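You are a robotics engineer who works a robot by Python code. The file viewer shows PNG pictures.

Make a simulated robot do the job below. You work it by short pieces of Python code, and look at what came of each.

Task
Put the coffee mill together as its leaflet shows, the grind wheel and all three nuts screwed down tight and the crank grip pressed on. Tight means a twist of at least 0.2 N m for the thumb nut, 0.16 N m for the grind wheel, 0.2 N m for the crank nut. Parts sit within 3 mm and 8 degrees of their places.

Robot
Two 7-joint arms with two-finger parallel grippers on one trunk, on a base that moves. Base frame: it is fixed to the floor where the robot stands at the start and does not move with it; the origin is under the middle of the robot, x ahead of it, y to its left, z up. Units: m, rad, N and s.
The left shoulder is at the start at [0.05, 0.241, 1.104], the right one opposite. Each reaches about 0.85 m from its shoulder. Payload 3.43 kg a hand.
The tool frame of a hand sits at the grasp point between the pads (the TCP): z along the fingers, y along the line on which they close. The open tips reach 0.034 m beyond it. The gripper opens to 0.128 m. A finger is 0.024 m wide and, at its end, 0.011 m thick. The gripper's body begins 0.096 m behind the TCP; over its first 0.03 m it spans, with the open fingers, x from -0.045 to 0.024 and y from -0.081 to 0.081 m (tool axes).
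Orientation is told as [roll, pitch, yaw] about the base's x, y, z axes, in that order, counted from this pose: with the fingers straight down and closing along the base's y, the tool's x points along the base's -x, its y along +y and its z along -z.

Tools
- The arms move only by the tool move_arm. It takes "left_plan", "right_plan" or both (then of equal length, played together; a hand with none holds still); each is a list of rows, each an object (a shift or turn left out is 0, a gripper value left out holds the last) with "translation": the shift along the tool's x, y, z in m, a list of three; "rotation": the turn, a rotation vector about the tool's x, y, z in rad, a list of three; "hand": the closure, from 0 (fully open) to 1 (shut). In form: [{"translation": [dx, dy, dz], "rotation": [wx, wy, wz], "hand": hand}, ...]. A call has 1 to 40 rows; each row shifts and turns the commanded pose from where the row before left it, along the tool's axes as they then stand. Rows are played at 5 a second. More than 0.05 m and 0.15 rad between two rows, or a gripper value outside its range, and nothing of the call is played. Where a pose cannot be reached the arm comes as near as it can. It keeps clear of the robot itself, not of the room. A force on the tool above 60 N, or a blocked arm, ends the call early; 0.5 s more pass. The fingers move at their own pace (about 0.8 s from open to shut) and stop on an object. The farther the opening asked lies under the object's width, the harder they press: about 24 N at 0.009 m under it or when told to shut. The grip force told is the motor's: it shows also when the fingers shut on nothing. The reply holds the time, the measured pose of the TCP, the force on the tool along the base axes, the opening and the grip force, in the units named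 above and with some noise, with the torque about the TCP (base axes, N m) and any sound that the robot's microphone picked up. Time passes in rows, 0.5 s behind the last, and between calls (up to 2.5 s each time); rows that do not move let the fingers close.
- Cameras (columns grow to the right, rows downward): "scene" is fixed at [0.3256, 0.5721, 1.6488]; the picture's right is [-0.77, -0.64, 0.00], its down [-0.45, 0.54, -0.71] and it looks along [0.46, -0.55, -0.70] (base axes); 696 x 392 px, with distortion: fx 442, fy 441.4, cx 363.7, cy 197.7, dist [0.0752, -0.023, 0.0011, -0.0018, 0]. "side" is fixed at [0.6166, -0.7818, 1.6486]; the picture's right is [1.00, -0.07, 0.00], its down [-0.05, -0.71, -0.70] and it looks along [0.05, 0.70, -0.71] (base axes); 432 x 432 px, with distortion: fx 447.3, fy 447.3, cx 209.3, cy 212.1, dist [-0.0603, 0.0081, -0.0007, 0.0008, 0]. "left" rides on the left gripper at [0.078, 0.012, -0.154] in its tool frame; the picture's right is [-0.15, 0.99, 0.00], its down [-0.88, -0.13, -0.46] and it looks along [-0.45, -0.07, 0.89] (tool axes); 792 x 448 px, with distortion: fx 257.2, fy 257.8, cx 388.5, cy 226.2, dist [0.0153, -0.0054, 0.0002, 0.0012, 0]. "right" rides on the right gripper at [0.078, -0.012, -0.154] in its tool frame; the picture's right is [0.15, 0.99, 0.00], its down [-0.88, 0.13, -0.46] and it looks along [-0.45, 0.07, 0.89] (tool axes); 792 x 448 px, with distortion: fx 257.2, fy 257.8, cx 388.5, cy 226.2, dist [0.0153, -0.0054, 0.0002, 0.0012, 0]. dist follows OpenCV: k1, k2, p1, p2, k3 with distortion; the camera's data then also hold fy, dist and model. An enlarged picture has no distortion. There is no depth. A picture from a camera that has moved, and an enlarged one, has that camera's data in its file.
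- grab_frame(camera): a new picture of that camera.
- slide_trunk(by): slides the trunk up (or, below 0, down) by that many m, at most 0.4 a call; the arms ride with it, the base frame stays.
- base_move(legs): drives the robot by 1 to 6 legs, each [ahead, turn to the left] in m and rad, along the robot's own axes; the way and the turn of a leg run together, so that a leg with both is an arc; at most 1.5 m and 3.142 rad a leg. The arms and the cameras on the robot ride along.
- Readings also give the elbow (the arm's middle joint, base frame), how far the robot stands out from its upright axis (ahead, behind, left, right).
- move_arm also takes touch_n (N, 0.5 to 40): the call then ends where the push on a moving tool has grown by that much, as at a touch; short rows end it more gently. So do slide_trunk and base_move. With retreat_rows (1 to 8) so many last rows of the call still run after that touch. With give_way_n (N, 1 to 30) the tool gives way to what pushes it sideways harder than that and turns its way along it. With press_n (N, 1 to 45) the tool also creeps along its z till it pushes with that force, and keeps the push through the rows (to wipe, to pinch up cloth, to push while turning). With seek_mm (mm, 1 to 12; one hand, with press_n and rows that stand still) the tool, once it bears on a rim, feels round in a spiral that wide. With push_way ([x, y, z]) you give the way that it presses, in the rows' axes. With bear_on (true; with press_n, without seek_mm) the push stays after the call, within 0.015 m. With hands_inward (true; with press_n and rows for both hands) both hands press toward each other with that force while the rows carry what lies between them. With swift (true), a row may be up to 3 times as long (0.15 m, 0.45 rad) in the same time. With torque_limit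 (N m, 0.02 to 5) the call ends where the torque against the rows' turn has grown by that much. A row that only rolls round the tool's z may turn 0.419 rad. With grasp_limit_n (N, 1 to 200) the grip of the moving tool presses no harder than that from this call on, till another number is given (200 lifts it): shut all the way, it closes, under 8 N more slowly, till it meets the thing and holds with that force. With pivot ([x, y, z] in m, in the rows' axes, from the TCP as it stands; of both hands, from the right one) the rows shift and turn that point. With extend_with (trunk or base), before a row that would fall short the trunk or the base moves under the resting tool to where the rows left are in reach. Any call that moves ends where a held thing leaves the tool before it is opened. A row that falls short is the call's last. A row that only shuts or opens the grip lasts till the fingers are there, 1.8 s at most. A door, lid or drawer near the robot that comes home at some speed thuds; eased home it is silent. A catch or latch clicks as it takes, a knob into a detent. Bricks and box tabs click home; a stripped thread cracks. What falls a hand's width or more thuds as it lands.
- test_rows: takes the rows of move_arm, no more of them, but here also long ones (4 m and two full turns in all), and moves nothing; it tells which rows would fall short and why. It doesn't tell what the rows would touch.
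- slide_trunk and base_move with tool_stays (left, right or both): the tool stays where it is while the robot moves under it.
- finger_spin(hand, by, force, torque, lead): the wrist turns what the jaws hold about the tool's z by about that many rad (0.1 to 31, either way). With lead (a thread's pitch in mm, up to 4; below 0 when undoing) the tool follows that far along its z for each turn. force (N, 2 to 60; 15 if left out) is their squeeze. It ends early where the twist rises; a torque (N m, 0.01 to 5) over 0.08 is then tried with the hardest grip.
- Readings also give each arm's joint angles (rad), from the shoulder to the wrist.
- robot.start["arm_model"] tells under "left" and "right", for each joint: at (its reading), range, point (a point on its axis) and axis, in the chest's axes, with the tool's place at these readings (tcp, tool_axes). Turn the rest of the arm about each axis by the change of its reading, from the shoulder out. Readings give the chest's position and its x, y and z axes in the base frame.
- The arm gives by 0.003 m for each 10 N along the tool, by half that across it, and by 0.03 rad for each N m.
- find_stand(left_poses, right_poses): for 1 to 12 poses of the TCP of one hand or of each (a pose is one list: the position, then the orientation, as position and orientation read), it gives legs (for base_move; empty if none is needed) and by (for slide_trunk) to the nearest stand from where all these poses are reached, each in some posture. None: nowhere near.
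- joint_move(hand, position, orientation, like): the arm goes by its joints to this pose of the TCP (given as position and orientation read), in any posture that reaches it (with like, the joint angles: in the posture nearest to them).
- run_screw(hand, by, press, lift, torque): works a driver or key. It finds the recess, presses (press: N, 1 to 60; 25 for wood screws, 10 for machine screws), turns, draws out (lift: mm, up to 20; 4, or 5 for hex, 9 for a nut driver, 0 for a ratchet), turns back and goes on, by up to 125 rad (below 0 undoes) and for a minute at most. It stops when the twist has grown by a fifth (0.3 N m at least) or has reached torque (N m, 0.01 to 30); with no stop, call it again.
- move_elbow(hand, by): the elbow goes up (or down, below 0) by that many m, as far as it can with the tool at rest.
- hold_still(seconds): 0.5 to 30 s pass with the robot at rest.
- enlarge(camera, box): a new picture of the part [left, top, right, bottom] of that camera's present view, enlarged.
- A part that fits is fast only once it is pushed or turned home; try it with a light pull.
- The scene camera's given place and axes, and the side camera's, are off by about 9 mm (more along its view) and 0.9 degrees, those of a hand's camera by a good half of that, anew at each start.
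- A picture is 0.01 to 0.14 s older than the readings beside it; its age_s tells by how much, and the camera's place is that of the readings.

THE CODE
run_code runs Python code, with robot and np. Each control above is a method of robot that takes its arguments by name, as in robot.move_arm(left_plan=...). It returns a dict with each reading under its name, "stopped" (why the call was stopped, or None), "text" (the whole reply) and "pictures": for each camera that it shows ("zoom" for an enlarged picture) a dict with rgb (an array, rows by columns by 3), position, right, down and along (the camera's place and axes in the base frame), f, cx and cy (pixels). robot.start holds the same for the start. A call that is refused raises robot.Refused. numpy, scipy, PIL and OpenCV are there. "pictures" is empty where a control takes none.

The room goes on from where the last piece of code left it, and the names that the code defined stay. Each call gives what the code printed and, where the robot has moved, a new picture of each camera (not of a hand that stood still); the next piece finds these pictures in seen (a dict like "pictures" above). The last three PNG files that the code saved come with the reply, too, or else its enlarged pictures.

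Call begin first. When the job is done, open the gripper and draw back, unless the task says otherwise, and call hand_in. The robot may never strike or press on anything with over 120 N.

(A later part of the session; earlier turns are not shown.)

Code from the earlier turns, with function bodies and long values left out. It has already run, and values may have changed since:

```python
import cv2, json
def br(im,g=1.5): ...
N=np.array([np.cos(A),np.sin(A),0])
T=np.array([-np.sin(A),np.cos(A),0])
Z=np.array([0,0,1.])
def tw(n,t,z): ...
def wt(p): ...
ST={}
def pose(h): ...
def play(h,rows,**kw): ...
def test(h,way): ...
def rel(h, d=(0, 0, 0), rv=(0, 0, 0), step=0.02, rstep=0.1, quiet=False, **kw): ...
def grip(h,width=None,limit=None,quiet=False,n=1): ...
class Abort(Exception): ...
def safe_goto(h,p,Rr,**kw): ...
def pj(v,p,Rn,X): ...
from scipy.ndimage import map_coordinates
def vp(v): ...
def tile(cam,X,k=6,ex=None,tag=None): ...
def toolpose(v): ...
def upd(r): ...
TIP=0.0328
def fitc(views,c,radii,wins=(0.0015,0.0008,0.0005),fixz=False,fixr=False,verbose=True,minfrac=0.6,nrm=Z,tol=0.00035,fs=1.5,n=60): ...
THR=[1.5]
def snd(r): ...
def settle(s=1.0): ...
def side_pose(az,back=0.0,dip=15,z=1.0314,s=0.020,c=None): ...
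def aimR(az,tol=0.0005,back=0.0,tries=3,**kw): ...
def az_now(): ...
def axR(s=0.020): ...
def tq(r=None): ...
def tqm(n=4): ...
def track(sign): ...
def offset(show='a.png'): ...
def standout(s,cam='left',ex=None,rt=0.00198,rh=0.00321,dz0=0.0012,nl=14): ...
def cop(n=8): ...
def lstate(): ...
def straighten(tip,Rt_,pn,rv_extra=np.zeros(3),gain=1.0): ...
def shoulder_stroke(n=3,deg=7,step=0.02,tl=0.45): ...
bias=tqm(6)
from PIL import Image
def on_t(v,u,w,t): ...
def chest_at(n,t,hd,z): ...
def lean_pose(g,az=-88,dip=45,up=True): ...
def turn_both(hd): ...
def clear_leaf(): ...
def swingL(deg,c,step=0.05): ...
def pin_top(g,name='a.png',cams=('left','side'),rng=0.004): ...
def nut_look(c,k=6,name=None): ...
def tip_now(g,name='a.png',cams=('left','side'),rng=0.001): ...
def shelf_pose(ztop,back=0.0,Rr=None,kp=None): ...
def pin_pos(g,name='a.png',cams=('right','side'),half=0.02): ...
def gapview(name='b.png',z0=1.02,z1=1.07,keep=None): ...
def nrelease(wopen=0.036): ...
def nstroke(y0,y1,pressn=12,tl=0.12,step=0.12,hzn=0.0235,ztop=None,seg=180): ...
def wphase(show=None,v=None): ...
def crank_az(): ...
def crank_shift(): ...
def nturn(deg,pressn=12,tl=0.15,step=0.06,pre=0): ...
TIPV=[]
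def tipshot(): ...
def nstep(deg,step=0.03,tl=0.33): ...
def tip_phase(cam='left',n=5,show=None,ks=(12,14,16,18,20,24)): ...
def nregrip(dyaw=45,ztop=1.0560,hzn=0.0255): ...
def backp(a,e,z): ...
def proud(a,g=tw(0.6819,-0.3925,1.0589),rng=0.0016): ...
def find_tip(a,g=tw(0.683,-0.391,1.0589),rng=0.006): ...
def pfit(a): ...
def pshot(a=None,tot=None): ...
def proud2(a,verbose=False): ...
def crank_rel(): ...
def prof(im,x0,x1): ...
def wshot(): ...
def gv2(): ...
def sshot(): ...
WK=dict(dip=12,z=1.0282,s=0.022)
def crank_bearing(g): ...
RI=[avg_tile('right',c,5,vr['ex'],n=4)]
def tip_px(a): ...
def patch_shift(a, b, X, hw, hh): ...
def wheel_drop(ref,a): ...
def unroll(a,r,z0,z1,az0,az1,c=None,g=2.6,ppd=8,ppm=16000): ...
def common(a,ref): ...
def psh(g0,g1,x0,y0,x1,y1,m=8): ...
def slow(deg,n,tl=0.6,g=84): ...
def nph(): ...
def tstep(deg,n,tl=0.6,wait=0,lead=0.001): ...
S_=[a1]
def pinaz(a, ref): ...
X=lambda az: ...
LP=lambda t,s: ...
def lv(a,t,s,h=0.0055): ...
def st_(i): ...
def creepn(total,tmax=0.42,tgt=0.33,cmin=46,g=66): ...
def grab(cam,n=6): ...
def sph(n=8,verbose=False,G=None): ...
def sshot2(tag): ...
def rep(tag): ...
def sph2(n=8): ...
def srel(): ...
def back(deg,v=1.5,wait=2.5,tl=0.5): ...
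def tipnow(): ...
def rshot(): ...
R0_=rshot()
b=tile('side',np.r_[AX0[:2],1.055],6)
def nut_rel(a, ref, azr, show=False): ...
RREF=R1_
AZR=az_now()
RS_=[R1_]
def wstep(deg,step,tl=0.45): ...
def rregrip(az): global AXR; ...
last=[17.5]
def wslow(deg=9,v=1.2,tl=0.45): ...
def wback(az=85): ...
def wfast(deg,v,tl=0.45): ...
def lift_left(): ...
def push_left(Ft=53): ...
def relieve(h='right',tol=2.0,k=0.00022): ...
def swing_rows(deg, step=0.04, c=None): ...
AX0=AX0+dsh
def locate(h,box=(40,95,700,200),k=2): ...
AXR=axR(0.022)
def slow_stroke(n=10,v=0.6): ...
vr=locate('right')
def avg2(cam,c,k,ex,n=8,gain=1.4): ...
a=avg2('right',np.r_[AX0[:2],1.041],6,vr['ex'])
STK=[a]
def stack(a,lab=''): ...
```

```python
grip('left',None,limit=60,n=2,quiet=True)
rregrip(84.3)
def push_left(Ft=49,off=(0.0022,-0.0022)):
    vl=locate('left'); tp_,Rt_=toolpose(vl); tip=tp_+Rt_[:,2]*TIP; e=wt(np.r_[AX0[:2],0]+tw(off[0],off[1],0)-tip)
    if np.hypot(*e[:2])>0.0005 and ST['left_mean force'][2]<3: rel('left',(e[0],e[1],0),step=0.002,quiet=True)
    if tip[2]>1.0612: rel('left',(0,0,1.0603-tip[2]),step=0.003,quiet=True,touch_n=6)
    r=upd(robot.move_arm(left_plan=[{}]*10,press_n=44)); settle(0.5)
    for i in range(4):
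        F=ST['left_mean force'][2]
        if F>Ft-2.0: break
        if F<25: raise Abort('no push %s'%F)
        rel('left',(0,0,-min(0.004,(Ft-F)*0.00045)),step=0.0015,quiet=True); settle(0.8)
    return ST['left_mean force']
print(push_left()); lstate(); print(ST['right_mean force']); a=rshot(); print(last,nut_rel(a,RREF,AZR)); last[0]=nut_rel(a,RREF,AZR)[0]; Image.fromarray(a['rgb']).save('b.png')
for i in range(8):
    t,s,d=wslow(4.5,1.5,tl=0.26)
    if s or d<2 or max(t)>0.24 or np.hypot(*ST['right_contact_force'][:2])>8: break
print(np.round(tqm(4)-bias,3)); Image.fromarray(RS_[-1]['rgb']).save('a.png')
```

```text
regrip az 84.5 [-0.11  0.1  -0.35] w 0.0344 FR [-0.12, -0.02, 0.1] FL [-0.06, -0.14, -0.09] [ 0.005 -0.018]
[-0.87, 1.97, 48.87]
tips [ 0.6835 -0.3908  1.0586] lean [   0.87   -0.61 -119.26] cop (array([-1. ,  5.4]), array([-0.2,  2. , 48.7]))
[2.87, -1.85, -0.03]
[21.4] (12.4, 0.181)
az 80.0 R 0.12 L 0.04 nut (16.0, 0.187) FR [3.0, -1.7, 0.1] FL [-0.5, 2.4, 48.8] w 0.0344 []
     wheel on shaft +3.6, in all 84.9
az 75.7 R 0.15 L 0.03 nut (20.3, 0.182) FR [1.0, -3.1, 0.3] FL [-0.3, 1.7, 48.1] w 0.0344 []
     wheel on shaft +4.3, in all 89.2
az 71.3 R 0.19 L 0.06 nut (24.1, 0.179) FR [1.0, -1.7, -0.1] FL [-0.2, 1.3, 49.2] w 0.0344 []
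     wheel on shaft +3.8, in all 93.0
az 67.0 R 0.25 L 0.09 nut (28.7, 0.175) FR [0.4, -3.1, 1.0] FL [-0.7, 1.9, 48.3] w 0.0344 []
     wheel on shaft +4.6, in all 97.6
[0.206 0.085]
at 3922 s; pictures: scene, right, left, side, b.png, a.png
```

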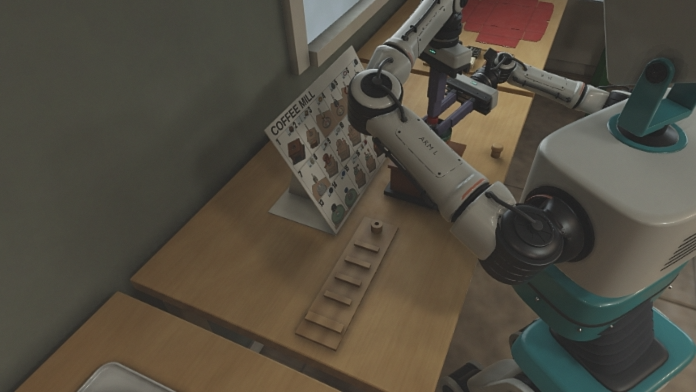

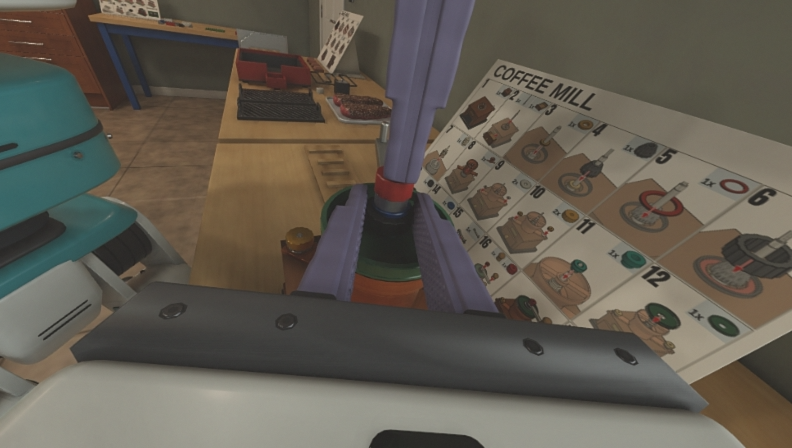

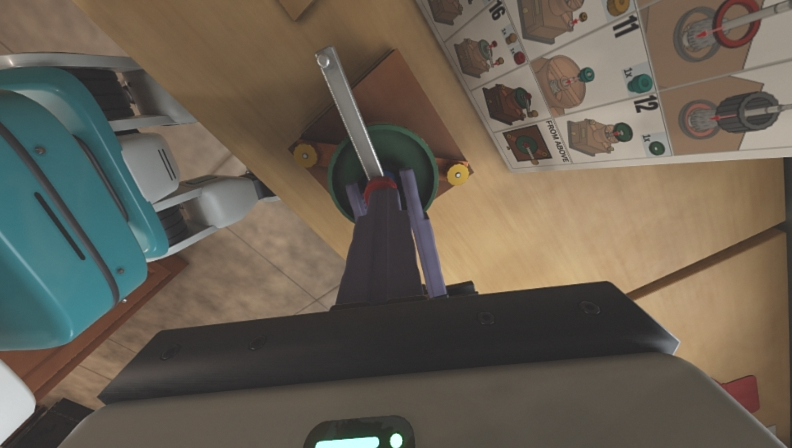

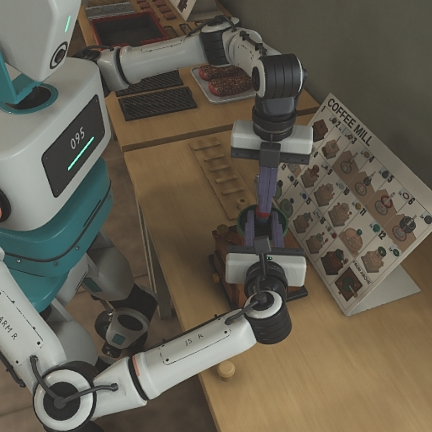

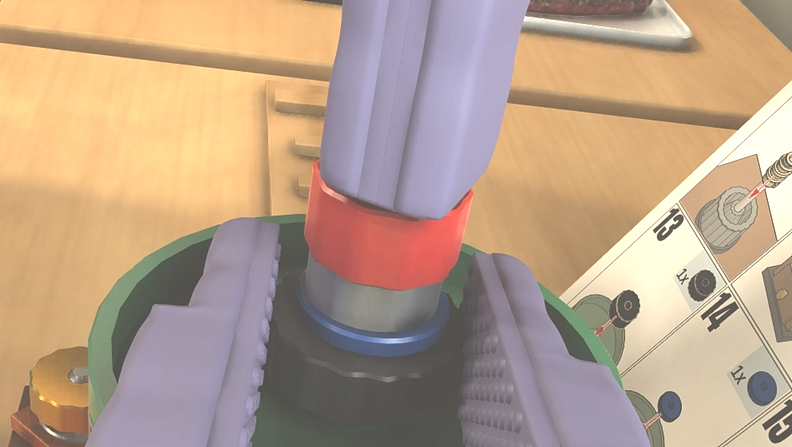

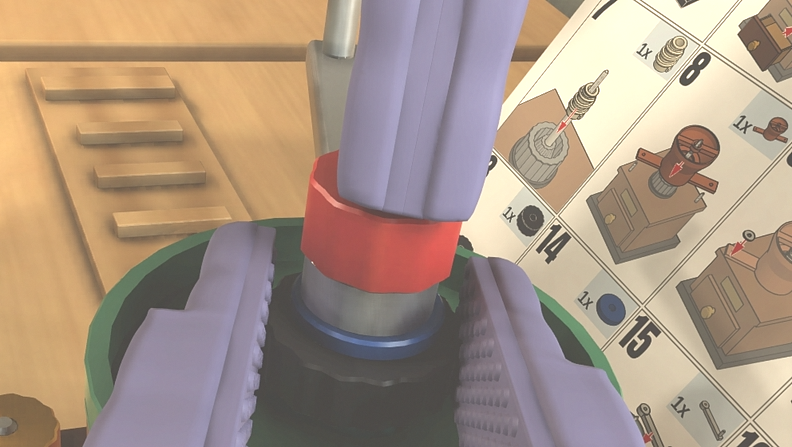

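```python
def both(n=8):
    L=[];R_=[];FR=[];FL=[]
    for i in range(n):
        r=settle(0.5); L.append(r['left_torque']); R_.append(r['right_torque']); FR.append(r['right_mean force']); FL.append(r['left_mean force'])
    p=pose('right')[0]; FR=np.mean(FR,0); tr=np.mean(R_,0); pl=pose('left')[0]; FL=np.mean(FL,0); tl_=np.mean(L,0)
    o=(tr[2]+np.cross(p-AXR,FR)[2]-bias[0], -(tl_[2]+np.cross(pl-AXR,FL)[2])-bias[1])
    print('   R %.3f L %.3f'%o,'| raw R',np.round(tr,2),np.round(FR,1),'raw L',np.round(tl_,2),np.round(FL,1)); return o
both()
for i in range(3):
    t,s,d=wslow(2.5,1.5,tl=0.2); o=both(6)
    if s or o[0]>0.26: break
Image.fromarray(RS_[-1]['rgb']).save('a.png')
```

```text
R 0.172 L 0.079 | raw R [-0.08 -0.12  0.11] [ 1.6 -2.8 -0.1] raw L [ 0.27  0.12 -0.07] [-0.5  1.8 48.5]
az 64.4 R 0.28 L 0.12 nut (31.0, 0.18) FR [1.5, -3.6, -0.1] FL [-0.5, 2.3, 47.9] w 0.0344 []
     wheel on shaft +2.3, in all 99.9
   R 0.229 L 0.113 | raw R [-0.14 -0.08  0.19] [ 0.4 -3.8 -0.1] raw L [ 0.29  0.11 -0.1 ] [-0.1  2.1 48.2]
az 62.0 R 0.27 L 0.15 nut (33.3, 0.192) FR [0.5, -5.5, 0.6] FL [-0.1, 2.0, 47.5] w 0.0344 []
     wheel on shaft +2.3, in all 102.2
   R 0.264 L 0.134 | raw R [-0.15 -0.08  0.22] [ 0.2 -4.1 -0.1] raw L [ 0.29  0.08 -0.13] [ 0.3  2.4 48.5]
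at 3937 s; pictures: scene, right, side, a.png
```

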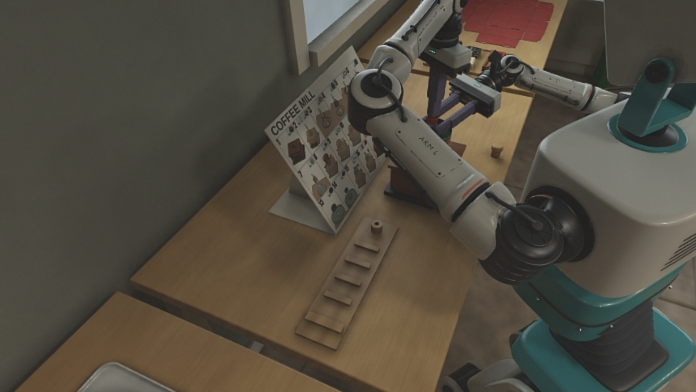

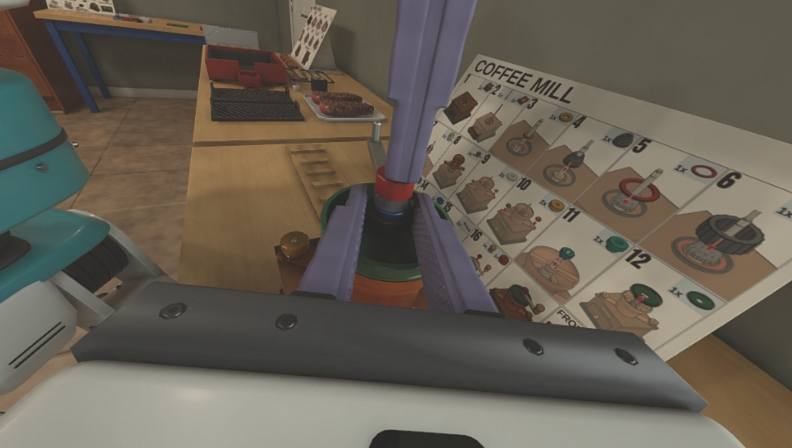

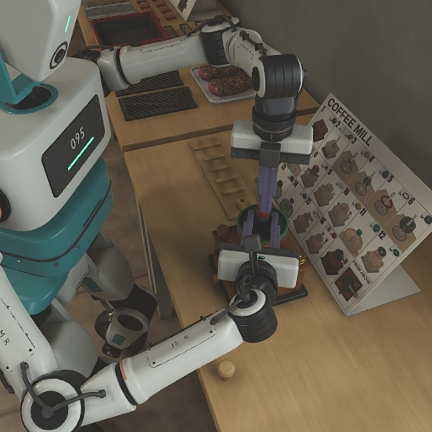

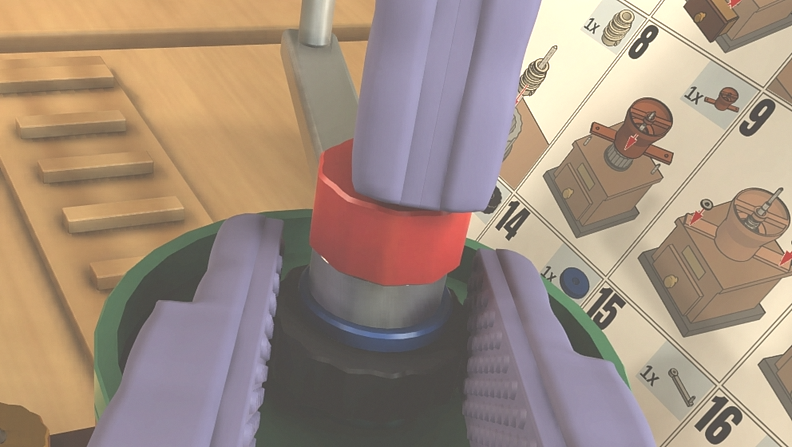

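```python
for i in range(5): both(8)
print(nut_rel(rshot(),RREF,AZR))
vr=locate('right'); a=avg2('right',np.r_[AX0[:2],1.028],4,vr['ex'],gain=2.5); Image.fromarray(br(a['rgb'],1.3)).save('a.png')
b=avg2('side',np.r_[AX0[:2],1.025],6,None,gain=1.8); Image.fromarray(br(cv2.resize(b['rgb'],None,fx=2,fy=2,interpolation=cv2.INTER_CUBIC),1.2)).save('b.png')
```

```text
R 0.219 L 0.132 | raw R [-0.13 -0.06  0.18] [ 0.2 -4.1 -0.1] raw L [ 0.29  0.08 -0.12] [ 0.4  2.4 48.5]
   R 0.179 L 0.111 | raw R [-0.13 -0.06  0.15] [ 0.  -4.   0.2] raw L [ 0.28  0.07 -0.1 ] [ 0.6  2.5 48.2]
   R 0.149 L 0.083 | raw R [-0.12 -0.05  0.12] [-0.2 -4.   0.1] raw L [ 0.29  0.08 -0.08] [ 0.6  2.2 48.2]
   R 0.108 L 0.077 | raw R [-0.12 -0.03  0.08] [-0.1 -3.7 -0. ] raw L [ 0.29  0.07 -0.07] [ 0.5  2.3 48.3]
   R 0.079 L 0.053 | raw R [-0.11 -0.03  0.05] [-0.3 -3.7 -0. ] raw L [ 0.29  0.08 -0.05] [ 0.5  2.2 48.4]
(33.4, 0.197)
at 3957 s; pictures: scene, side, a.png, b.png
```

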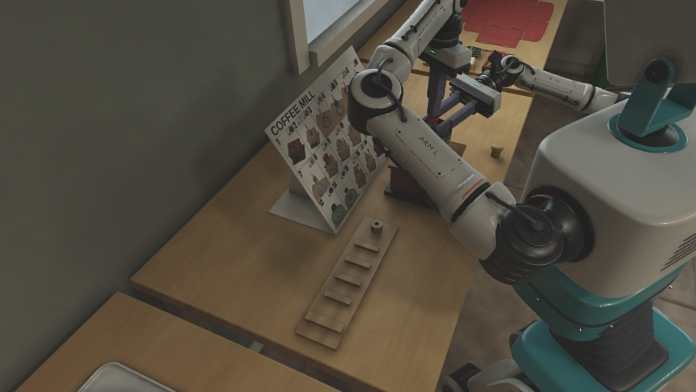

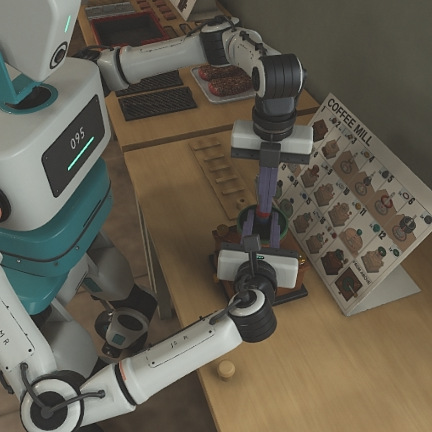

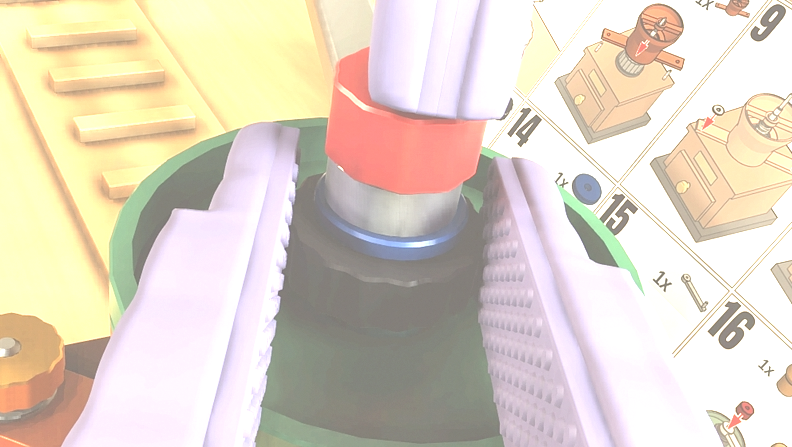

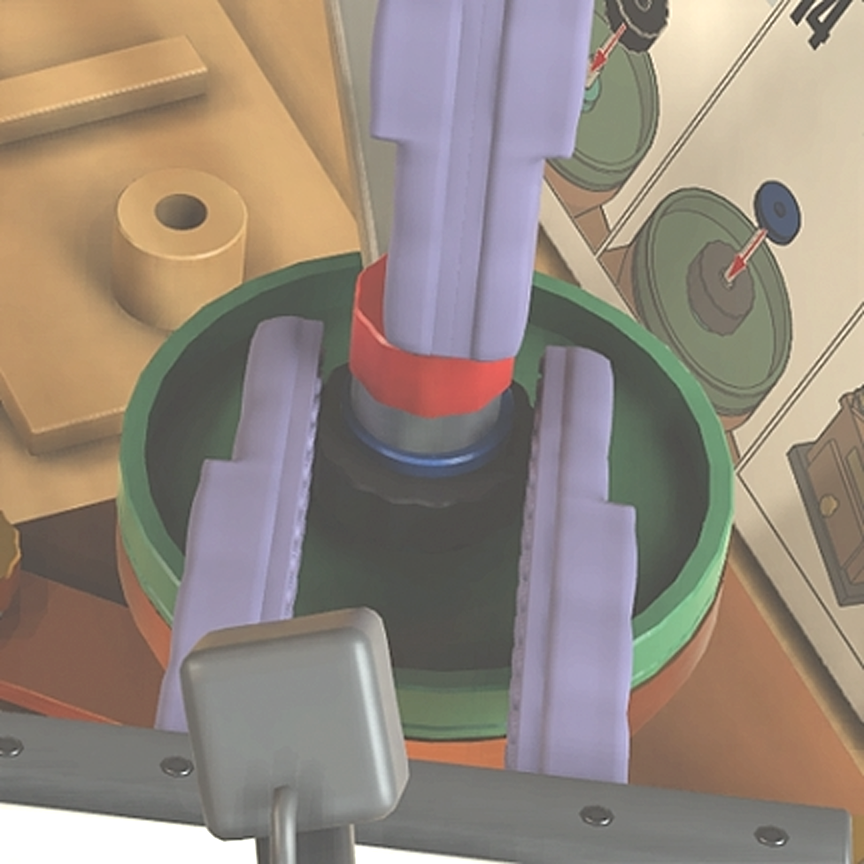

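```python
for i in range(5):
    t,s,d=wslow(2.0,1.5,tl=0.36); o=both(3)
    if s or o[0]>0.31 or o[1]>0.175 or np.hypot(*ST['right_contact_force'][:2])>8: break
Image.fromarray(RS_[-1]['rgb']).save('a.png')
```

```text
az 60.3 R 0.30 L 0.10 nut (34.7, 0.198) FR [0.4, -3.7, 0.3] FL [-0.5, 2.1, 48.6] w 0.0344 []
     wheel on shaft +1.4, in all 103.6
   R 0.285 L 0.141 | raw R [-0.14 -0.11  0.23] [ 0.9 -3.9  0. ] raw L [ 0.29  0.11 -0.13] [ 0.1  2.3 48.4]
az 58.0 R 0.32 L 0.20 nut (0.8, 0.205) FR [0.2, -4.0, 0.1] FL [0.1, 2.7, 48.7] w 0.0344 []
     wheel on shaft +2.1, in all 105.7
   R 0.275 L 0.126 | raw R [-0.1  -0.09  0.23] [ 0.1 -3.8  0. ] raw L [ 0.31  0.08 -0.12] [ 0.8  2.6 48.4]
az 56.1 R 0.36 L 0.15 nut (2.7, 0.191) FR [0.8, -4.8, -0.2] FL [0.9, 2.3, 48.4] w 0.0344 []
     wheel on shaft +1.9, in all 107.6
   R 0.323 L 0.147 | raw R [-0.15 -0.09  0.27] [ 0.4 -4.7  0.2] raw L [ 0.3   0.07 -0.14] [ 0.6  2.6 48.5]
at 3967 s; pictures: scene, right, side, a.png
```

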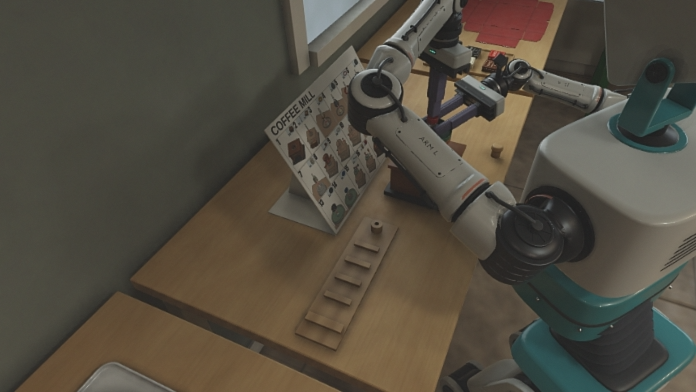

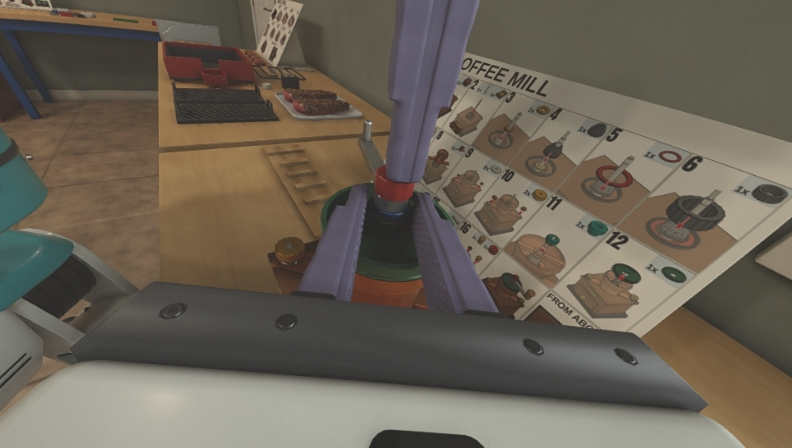

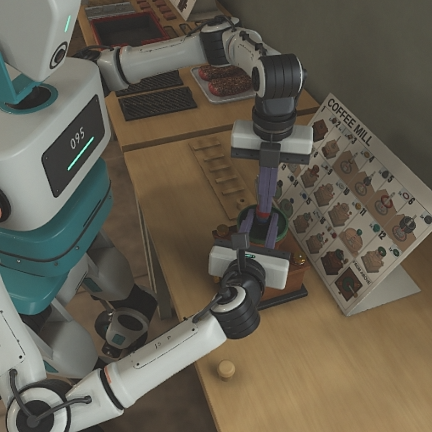

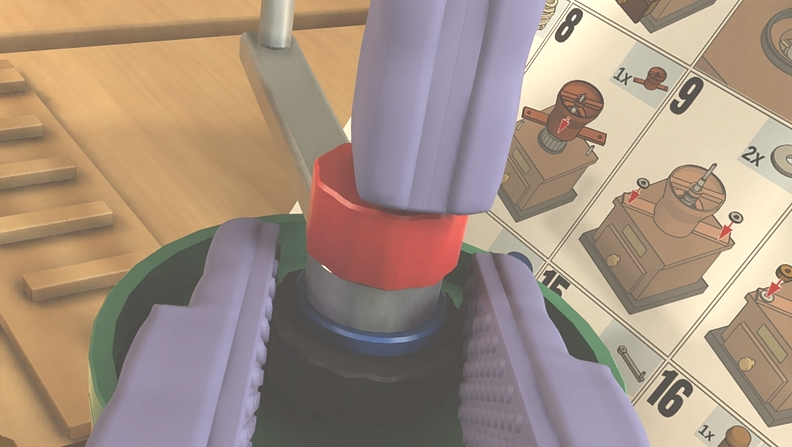

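```python
play('right',swing_rows(-1.0,0.005)); both(3)
print('lifted',lift_left()); rel('left',(0,0,0.003),quiet=True); both(4); a=rshot(); print(nut_rel(a,RREF,AZR))
for d in (3,3):
    r=upd(robot.move_arm(right_plan=swing_rows(d,0.006),torque_limit=0.2)); print('az %.1f'%az_now(),np.round(np.array(tq(r))-bias,2),r['stopped'],nut_rel(rshot(),RREF,AZR)); both(2)
Image.fromarray(a['rgb']).save('a.png')
```

```text
R -0.096 L 0.040 | raw R [-0.15 -0.12 -0.1 ] [-1.8 -3.6  0.2] raw L [ 0.28 -0.   -0.04] [ 2.6  1.7 48.5]
lifted [0.37, 0.26, -0.06]
   R 0.028 L 0.000 | raw R [-0.18  0.16  0.04] [-2.1 -2.7  0.2] raw L [-0. -0.  0.] [ 0.  -0.1 -0.2]
(2.6, 0.192)
az 53.9 [ 0.02 -0.02] None (2.7, 0.193)
   R -0.019 L 0.005 | raw R [-0.03  0.08 -0.02] [-1.  -1.6  0.5] raw L [ 0.02 -0.02  0.  ] [ 0.2  0.1 -0.3]
az 50.6 [ 0.06 -0.  ] None (2.5, 0.188)
   R 0.029 L 0.010 | raw R [-0.06  0.05  0.04] [-1.6 -1.8  2.4] raw L [-0.02  0.02 -0.  ] [-0.2  0.  -0. ]
at 3981 s; pictures: scene, right, left, side, a.png
```

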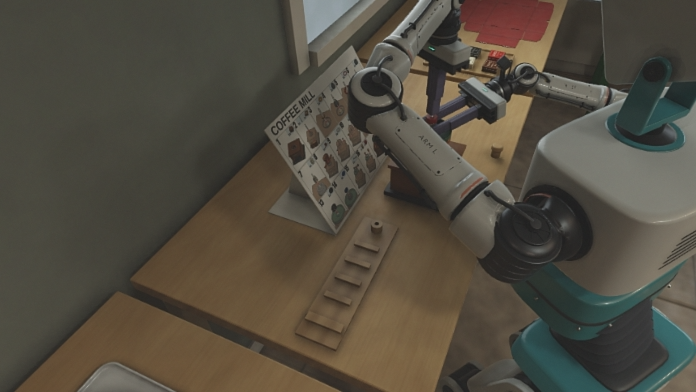

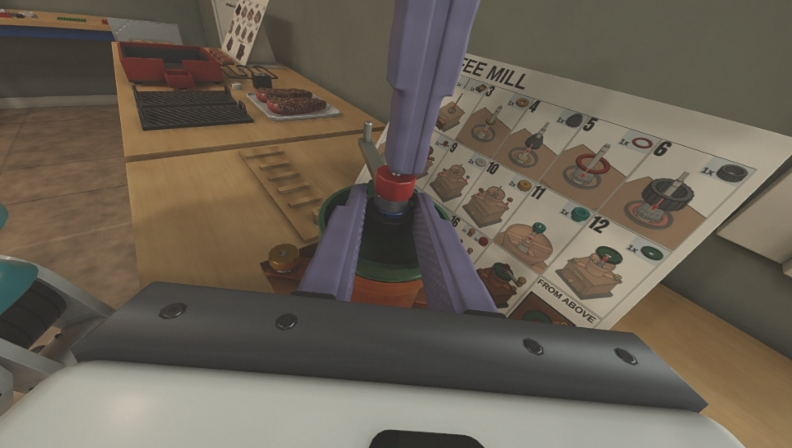

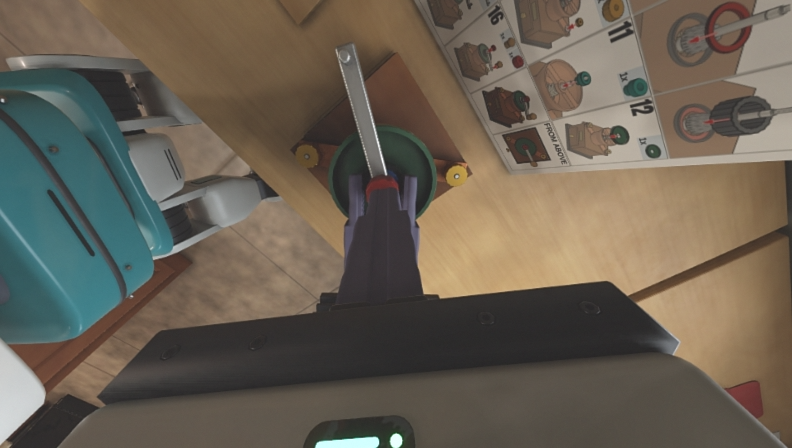

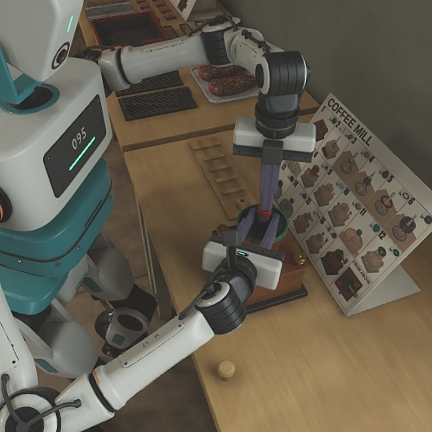

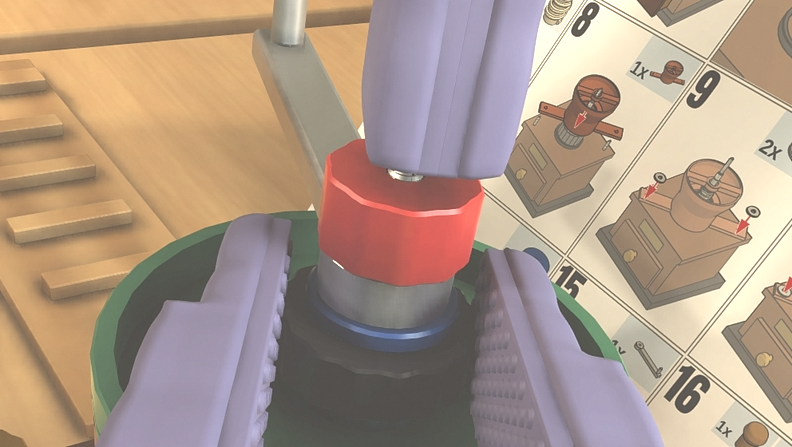

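```python
NK=dict(dip=0,z=1.0443,s=0.025)
P_,Rr=side_pose(57.4,0.0,**NK); print(test('right',[(P_,Rr),side_pose(48,0.0,**NK)])['text'][:300])
rel('left',(0,0,0.004),quiet=True); grip('right',0.05,n=2,quiet=True)
r=safe_goto('right',P_,Rr,step=0.004,rstep=0.03,touch_n=5); settle(0.6); print(aimR(57.4,**NK)); AXR=axR(0.025)
vr=locate('right'); vl=locate('left'); print('crank',crank_bearing(68))
a=avg2('right',np.r_[AX0[:2],1.045],4,vr['ex'],n=4,gain=1.6); Image.fromarray(a['rgb']).save('a.png')
b=avg2('side',np.r_[AX0[:2],1.04],6,None,n=3,gain=1.5); Image.fromarray(cv2.resize(b['rgb'],None,fx=1.6,fy=1.6,interpolation=cv2.INTER_CUBIC)).save('b.png')
tpr,Rr_=toolpose(vr); print('finger centre at the axis',wt(tpr+Rr_[:,2]*0.025),np.degrees(np.arcsin(Rr_[2,1:])))
```

```text
every row is in reach
right ntz [ 0.6706 -0.4098  1.0457] ori [-178.3   90.    59.1] F [0.2, 0.2, 0.1] w 0.0505 g 0.1 q [ 0.83  0.55 -0.83  1.54 -0.8   0.96 -1.3 ]
  >> right joints allow a turn about the tool's z of: [5.411, -1.92]
[-0.08 -0.24 -0.09]
crank 66.7
finger centre at the axis [ 0.6842 -0.3882  1.0443] [ 0.414  -0.1115]
at 3989 s; pictures: scene, right, left, side, a.png, b.png
```

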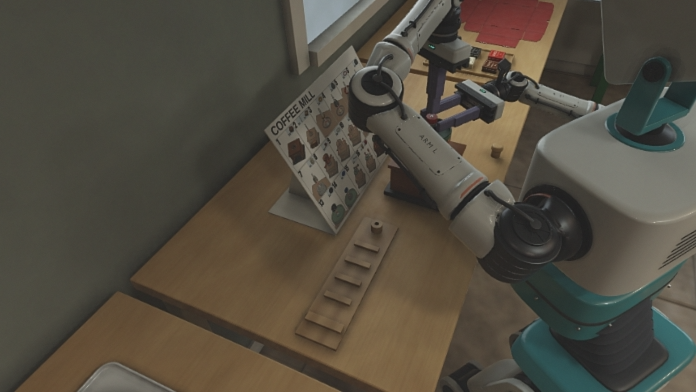

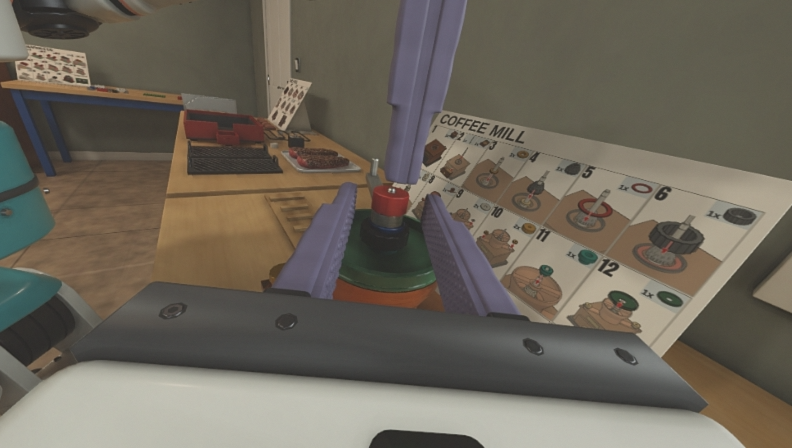

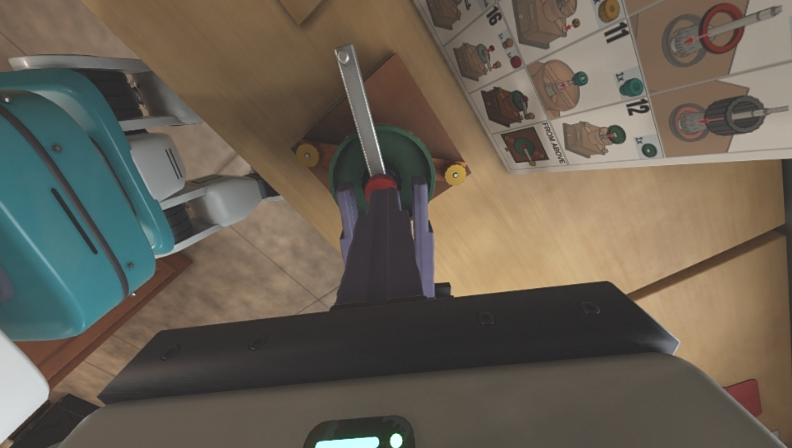

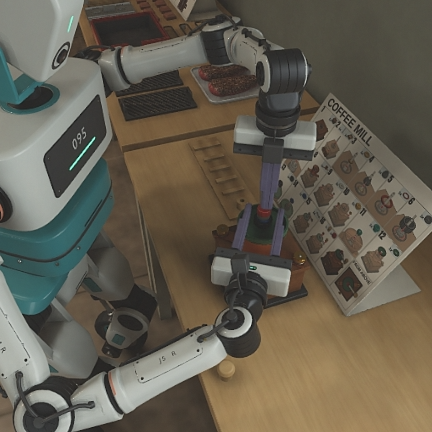

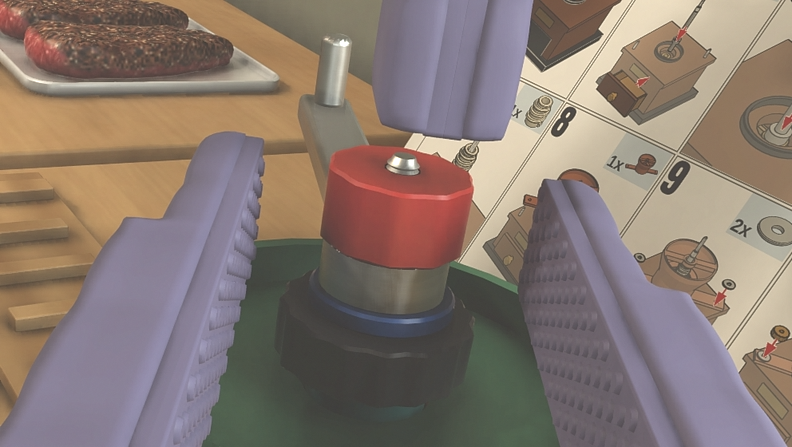

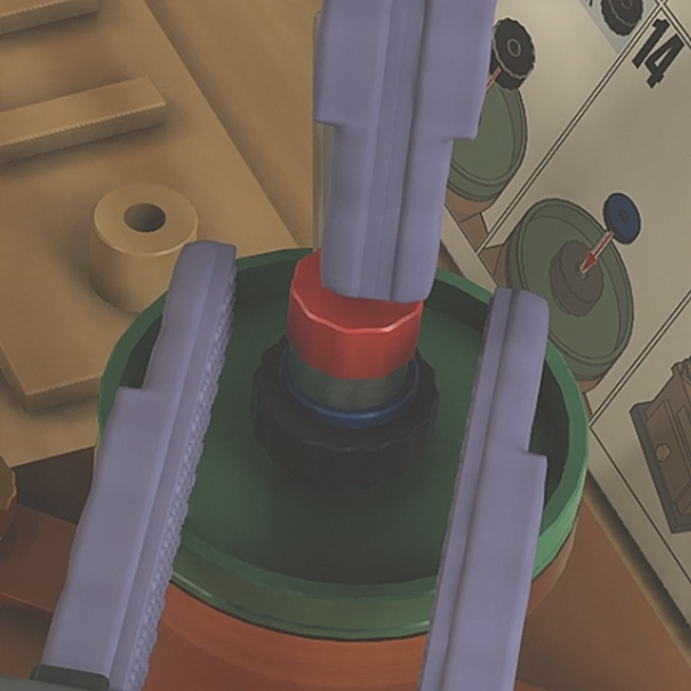

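```python
grip('right',None,limit=60,n=2,quiet=True); print('w',ST['right_width'],ST['right_mean force']); both(3)
print(push_left(49,off=(0.0027,-0.0005))); lstate(); both(4)
vr=locate('right'); a=avg2('right',np.r_[AX0[:2],1.048],5,vr['ex'],n=4,gain=1.7); Image.fromarray(a['rgb']).save('a.png'); NR0=a
b=avg2('side',np.r_[AX0[:2],1.05],6,None,n=3,gain=1.5); Image.fromarray(cv2.resize(b['rgb'],None,fx=1.6,fy=1.6,interpolation=cv2.INTER_CUBIC)).save('b.png')
```

```text
w 0.0245 [-0.17, -0.16, 0.0]
   R -0.003 L -0.008 | raw R [ 0.01  0.01 -0.01] [ 0.  -0.4  0.1] raw L [ 0.   -0.01  0.01] [-0.1  0.   0. ]
[-1.04, 2.08, 48.36]
tips [ 0.6841 -0.3894  1.0586] lean [   0.87   -0.74 -119.3 ] cop (array([-1.2,  3.8]), array([-0.4,  2.4, 48. ]))
   R 0.098 L 0.048 | raw R [-0.03 -0.04  0.03] [ 1.6 -2.4  0. ] raw L [ 0.22  0.12 -0.05] [-1.   2.1 47.9]
at 4006 s; pictures: scene, right, left, side, a.png, b.png
```

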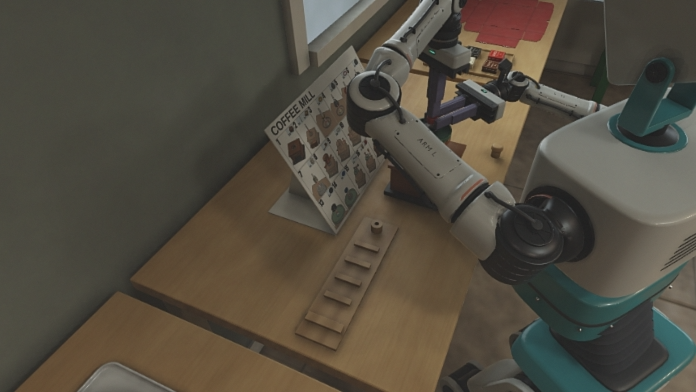

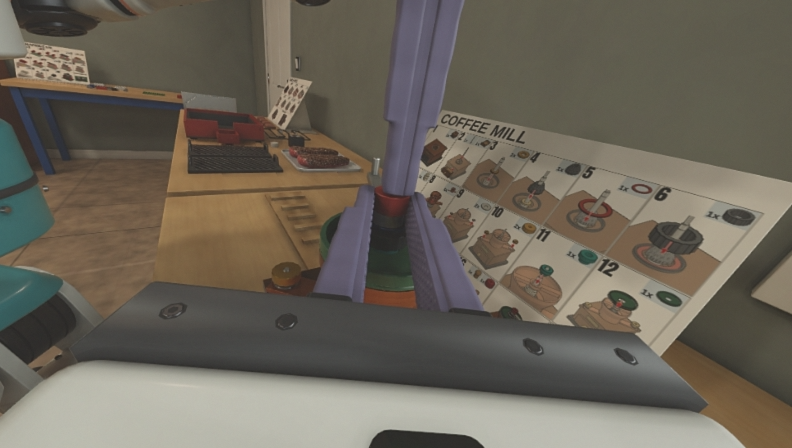

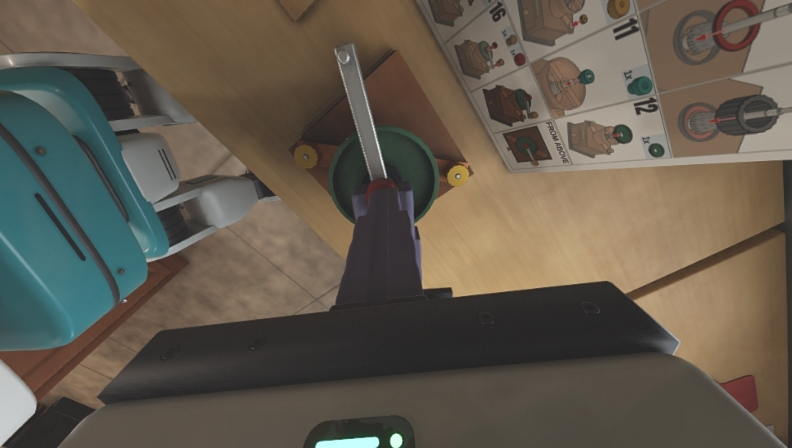

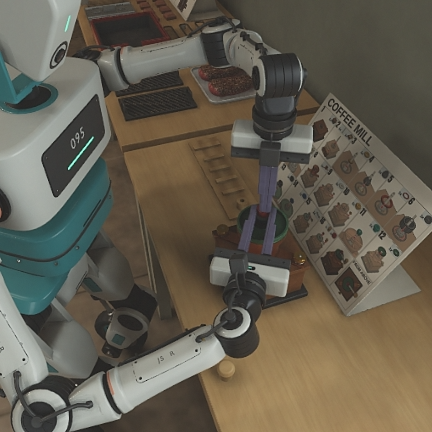

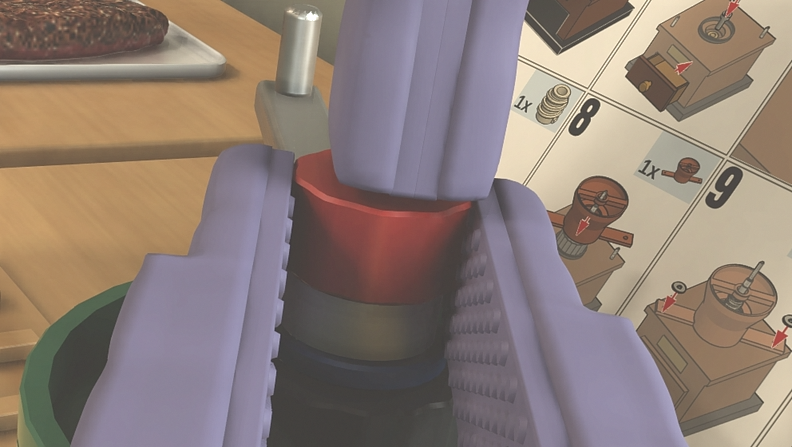

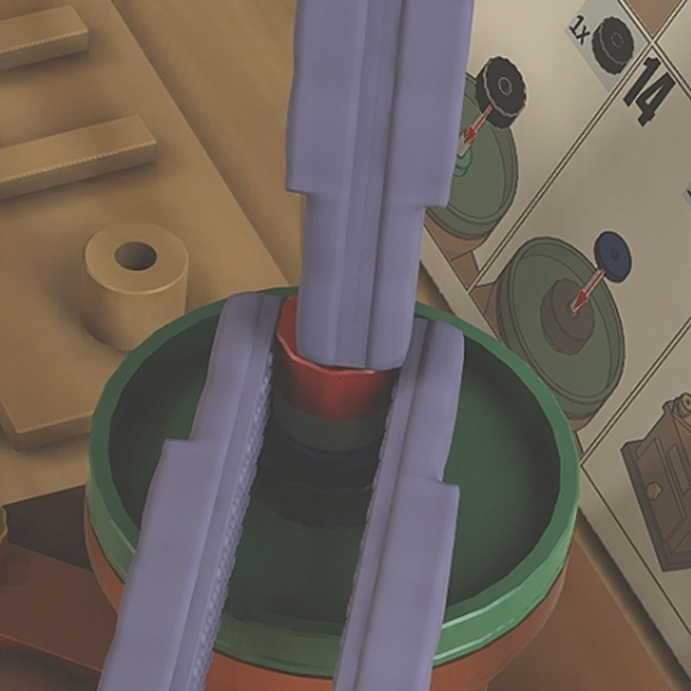

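```python
NRS=[NR0]
def rstep(deg,v=1.5,tl=0.4,n=3):
    r=upd(robot.move_arm(right_plan=swing_rows(deg,np.radians(v)/5*1.001),torque_limit=tl)); t=np.array(tq(r))-bias; s=[x[:70] for x in snd(r) if 'joints allow' not in x]
    print('az %.1f R %.2f L %.2f'%(az_now(),t[0],t[1]),'w',ST['right_width'],s); o=both(n); NRS.append(avg2('right',np.r_[AX0[:2],1.048],5,vr['ex'],n=4,gain=1.7)); return t,s,o
for i in range(5):
    t,s,o=rstep(2.0)
    if s or o[0]>0.33 or ST['right_width']>0.0249 or np.hypot(*ST['right_contact_force'][:2])>8: break
Image.fromarray(np.vstack([common(NRS[0],NR0),common(NRS[-1],NR0)])).save('a.png')
```

```text
az 56.1 R 0.43 L 0.23 w 0.0243 []
   R 0.381 L 0.175 | raw R [-0.11 -0.07  0.29] [ 2.4 -2.6  0. ] raw L [ 0.23  0.13 -0.17] [-1.2  1.9 47.9]
at 4010 s; pictures: scene, right, side, a.png
```

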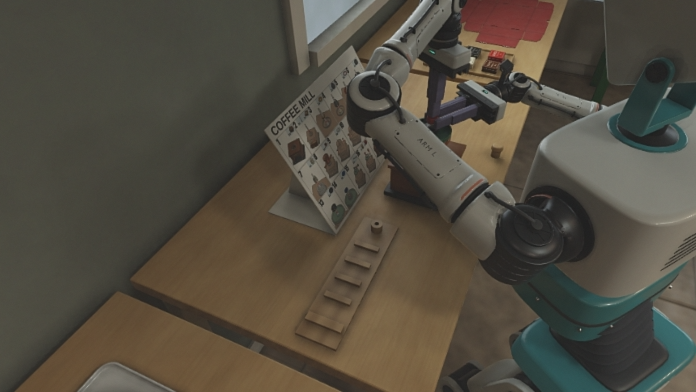

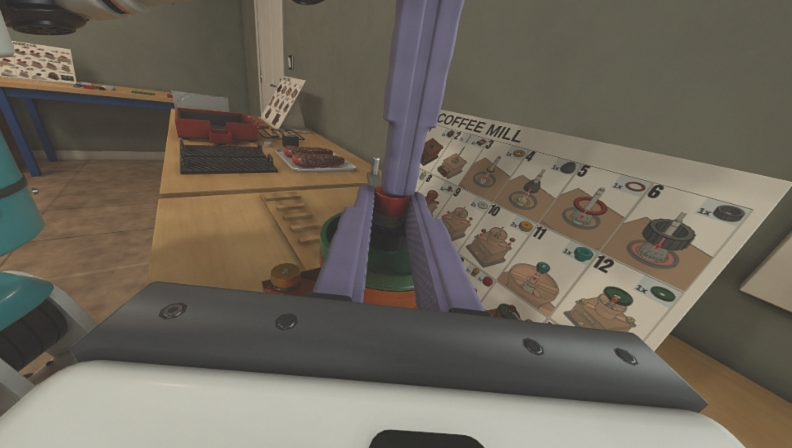

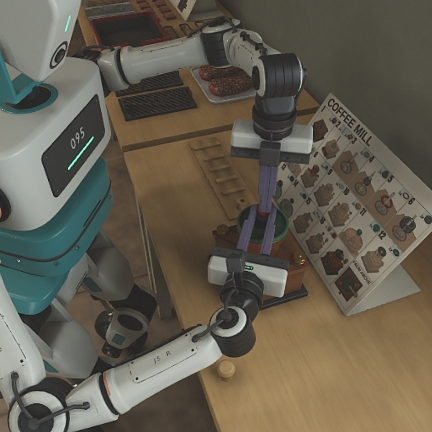

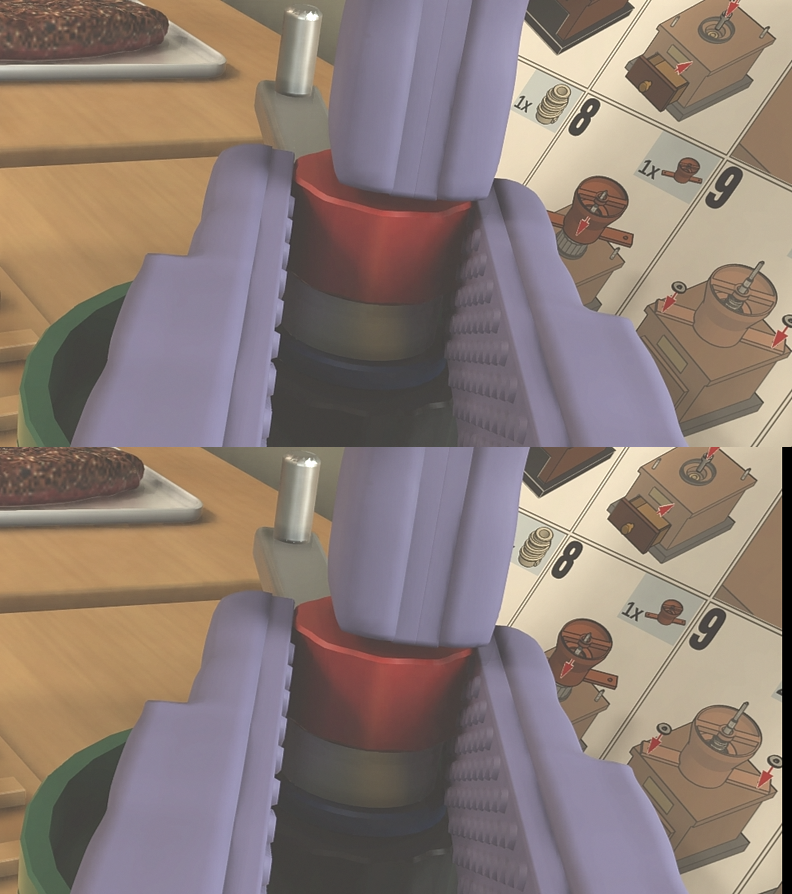

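```python
for i in range(3): both(4)
grip('right',0.05,n=2,quiet=True); both(3); print('lifted',lift_left()); rel('left',(0,0,0.004),quiet=True)
P_,Rr=side_pose(56.0,0.0,**WK)
r=safe_goto('right',P_,Rr,step=0.004,rstep=0.03,touch_n=5); settle(0.6); print(aimR(56.0,**WK)); AXR=axR(0.022)
vr=locate('right'); a=rshot(); print(nut_rel(a,RREF,AZR),az_now(),'crank',crank_bearing(66)); Image.fromarray(a['rgb']).save('a.png')
```

```text
R 0.334 L 0.174 | raw R [-0.1  -0.07  0.25] [ 2.1 -2.7  0. ] raw L [ 0.22  0.12 -0.16] [-1.1  2.  48. ]
   R 0.319 L 0.156 | raw R [-0.13 -0.06  0.23] [ 2.2 -2.8  0.1] raw L [ 0.22  0.12 -0.15] [-1.2  2.  48.2]
   R 0.265 L 0.128 | raw R [-0.13 -0.06  0.18] [ 2.1 -2.5 -0.2] raw L [ 0.2   0.12 -0.12] [-1.   1.9 47.9]
   R -0.016 L 0.135 | raw R [-0.   -0.01 -0.02] [0.1 0.1 0. ] raw L [ 0.13  0.06 -0.13] [ 0.6 -0.3 47.5]
lifted [-0.06, 0.07, 0.04]
right ntz [ 0.6733 -0.4051  1.0307] ori [  -1.9   78.1 -125.9] F [-0.3, 0.2, 0.0] w 0.0505 g 0.1 q [ 0.96  0.61 -0.95  1.61 -0.96  0.91 -1.09]
  >> right joints allow a turn about the tool's z of: [5.236, -2.094]
[ 0.22 -0.24 -0.43]
(30.9, 0.181) 56.061276968134926 crank 64.5
at 4027 s; pictures: scene, right, left, side, a.png
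```

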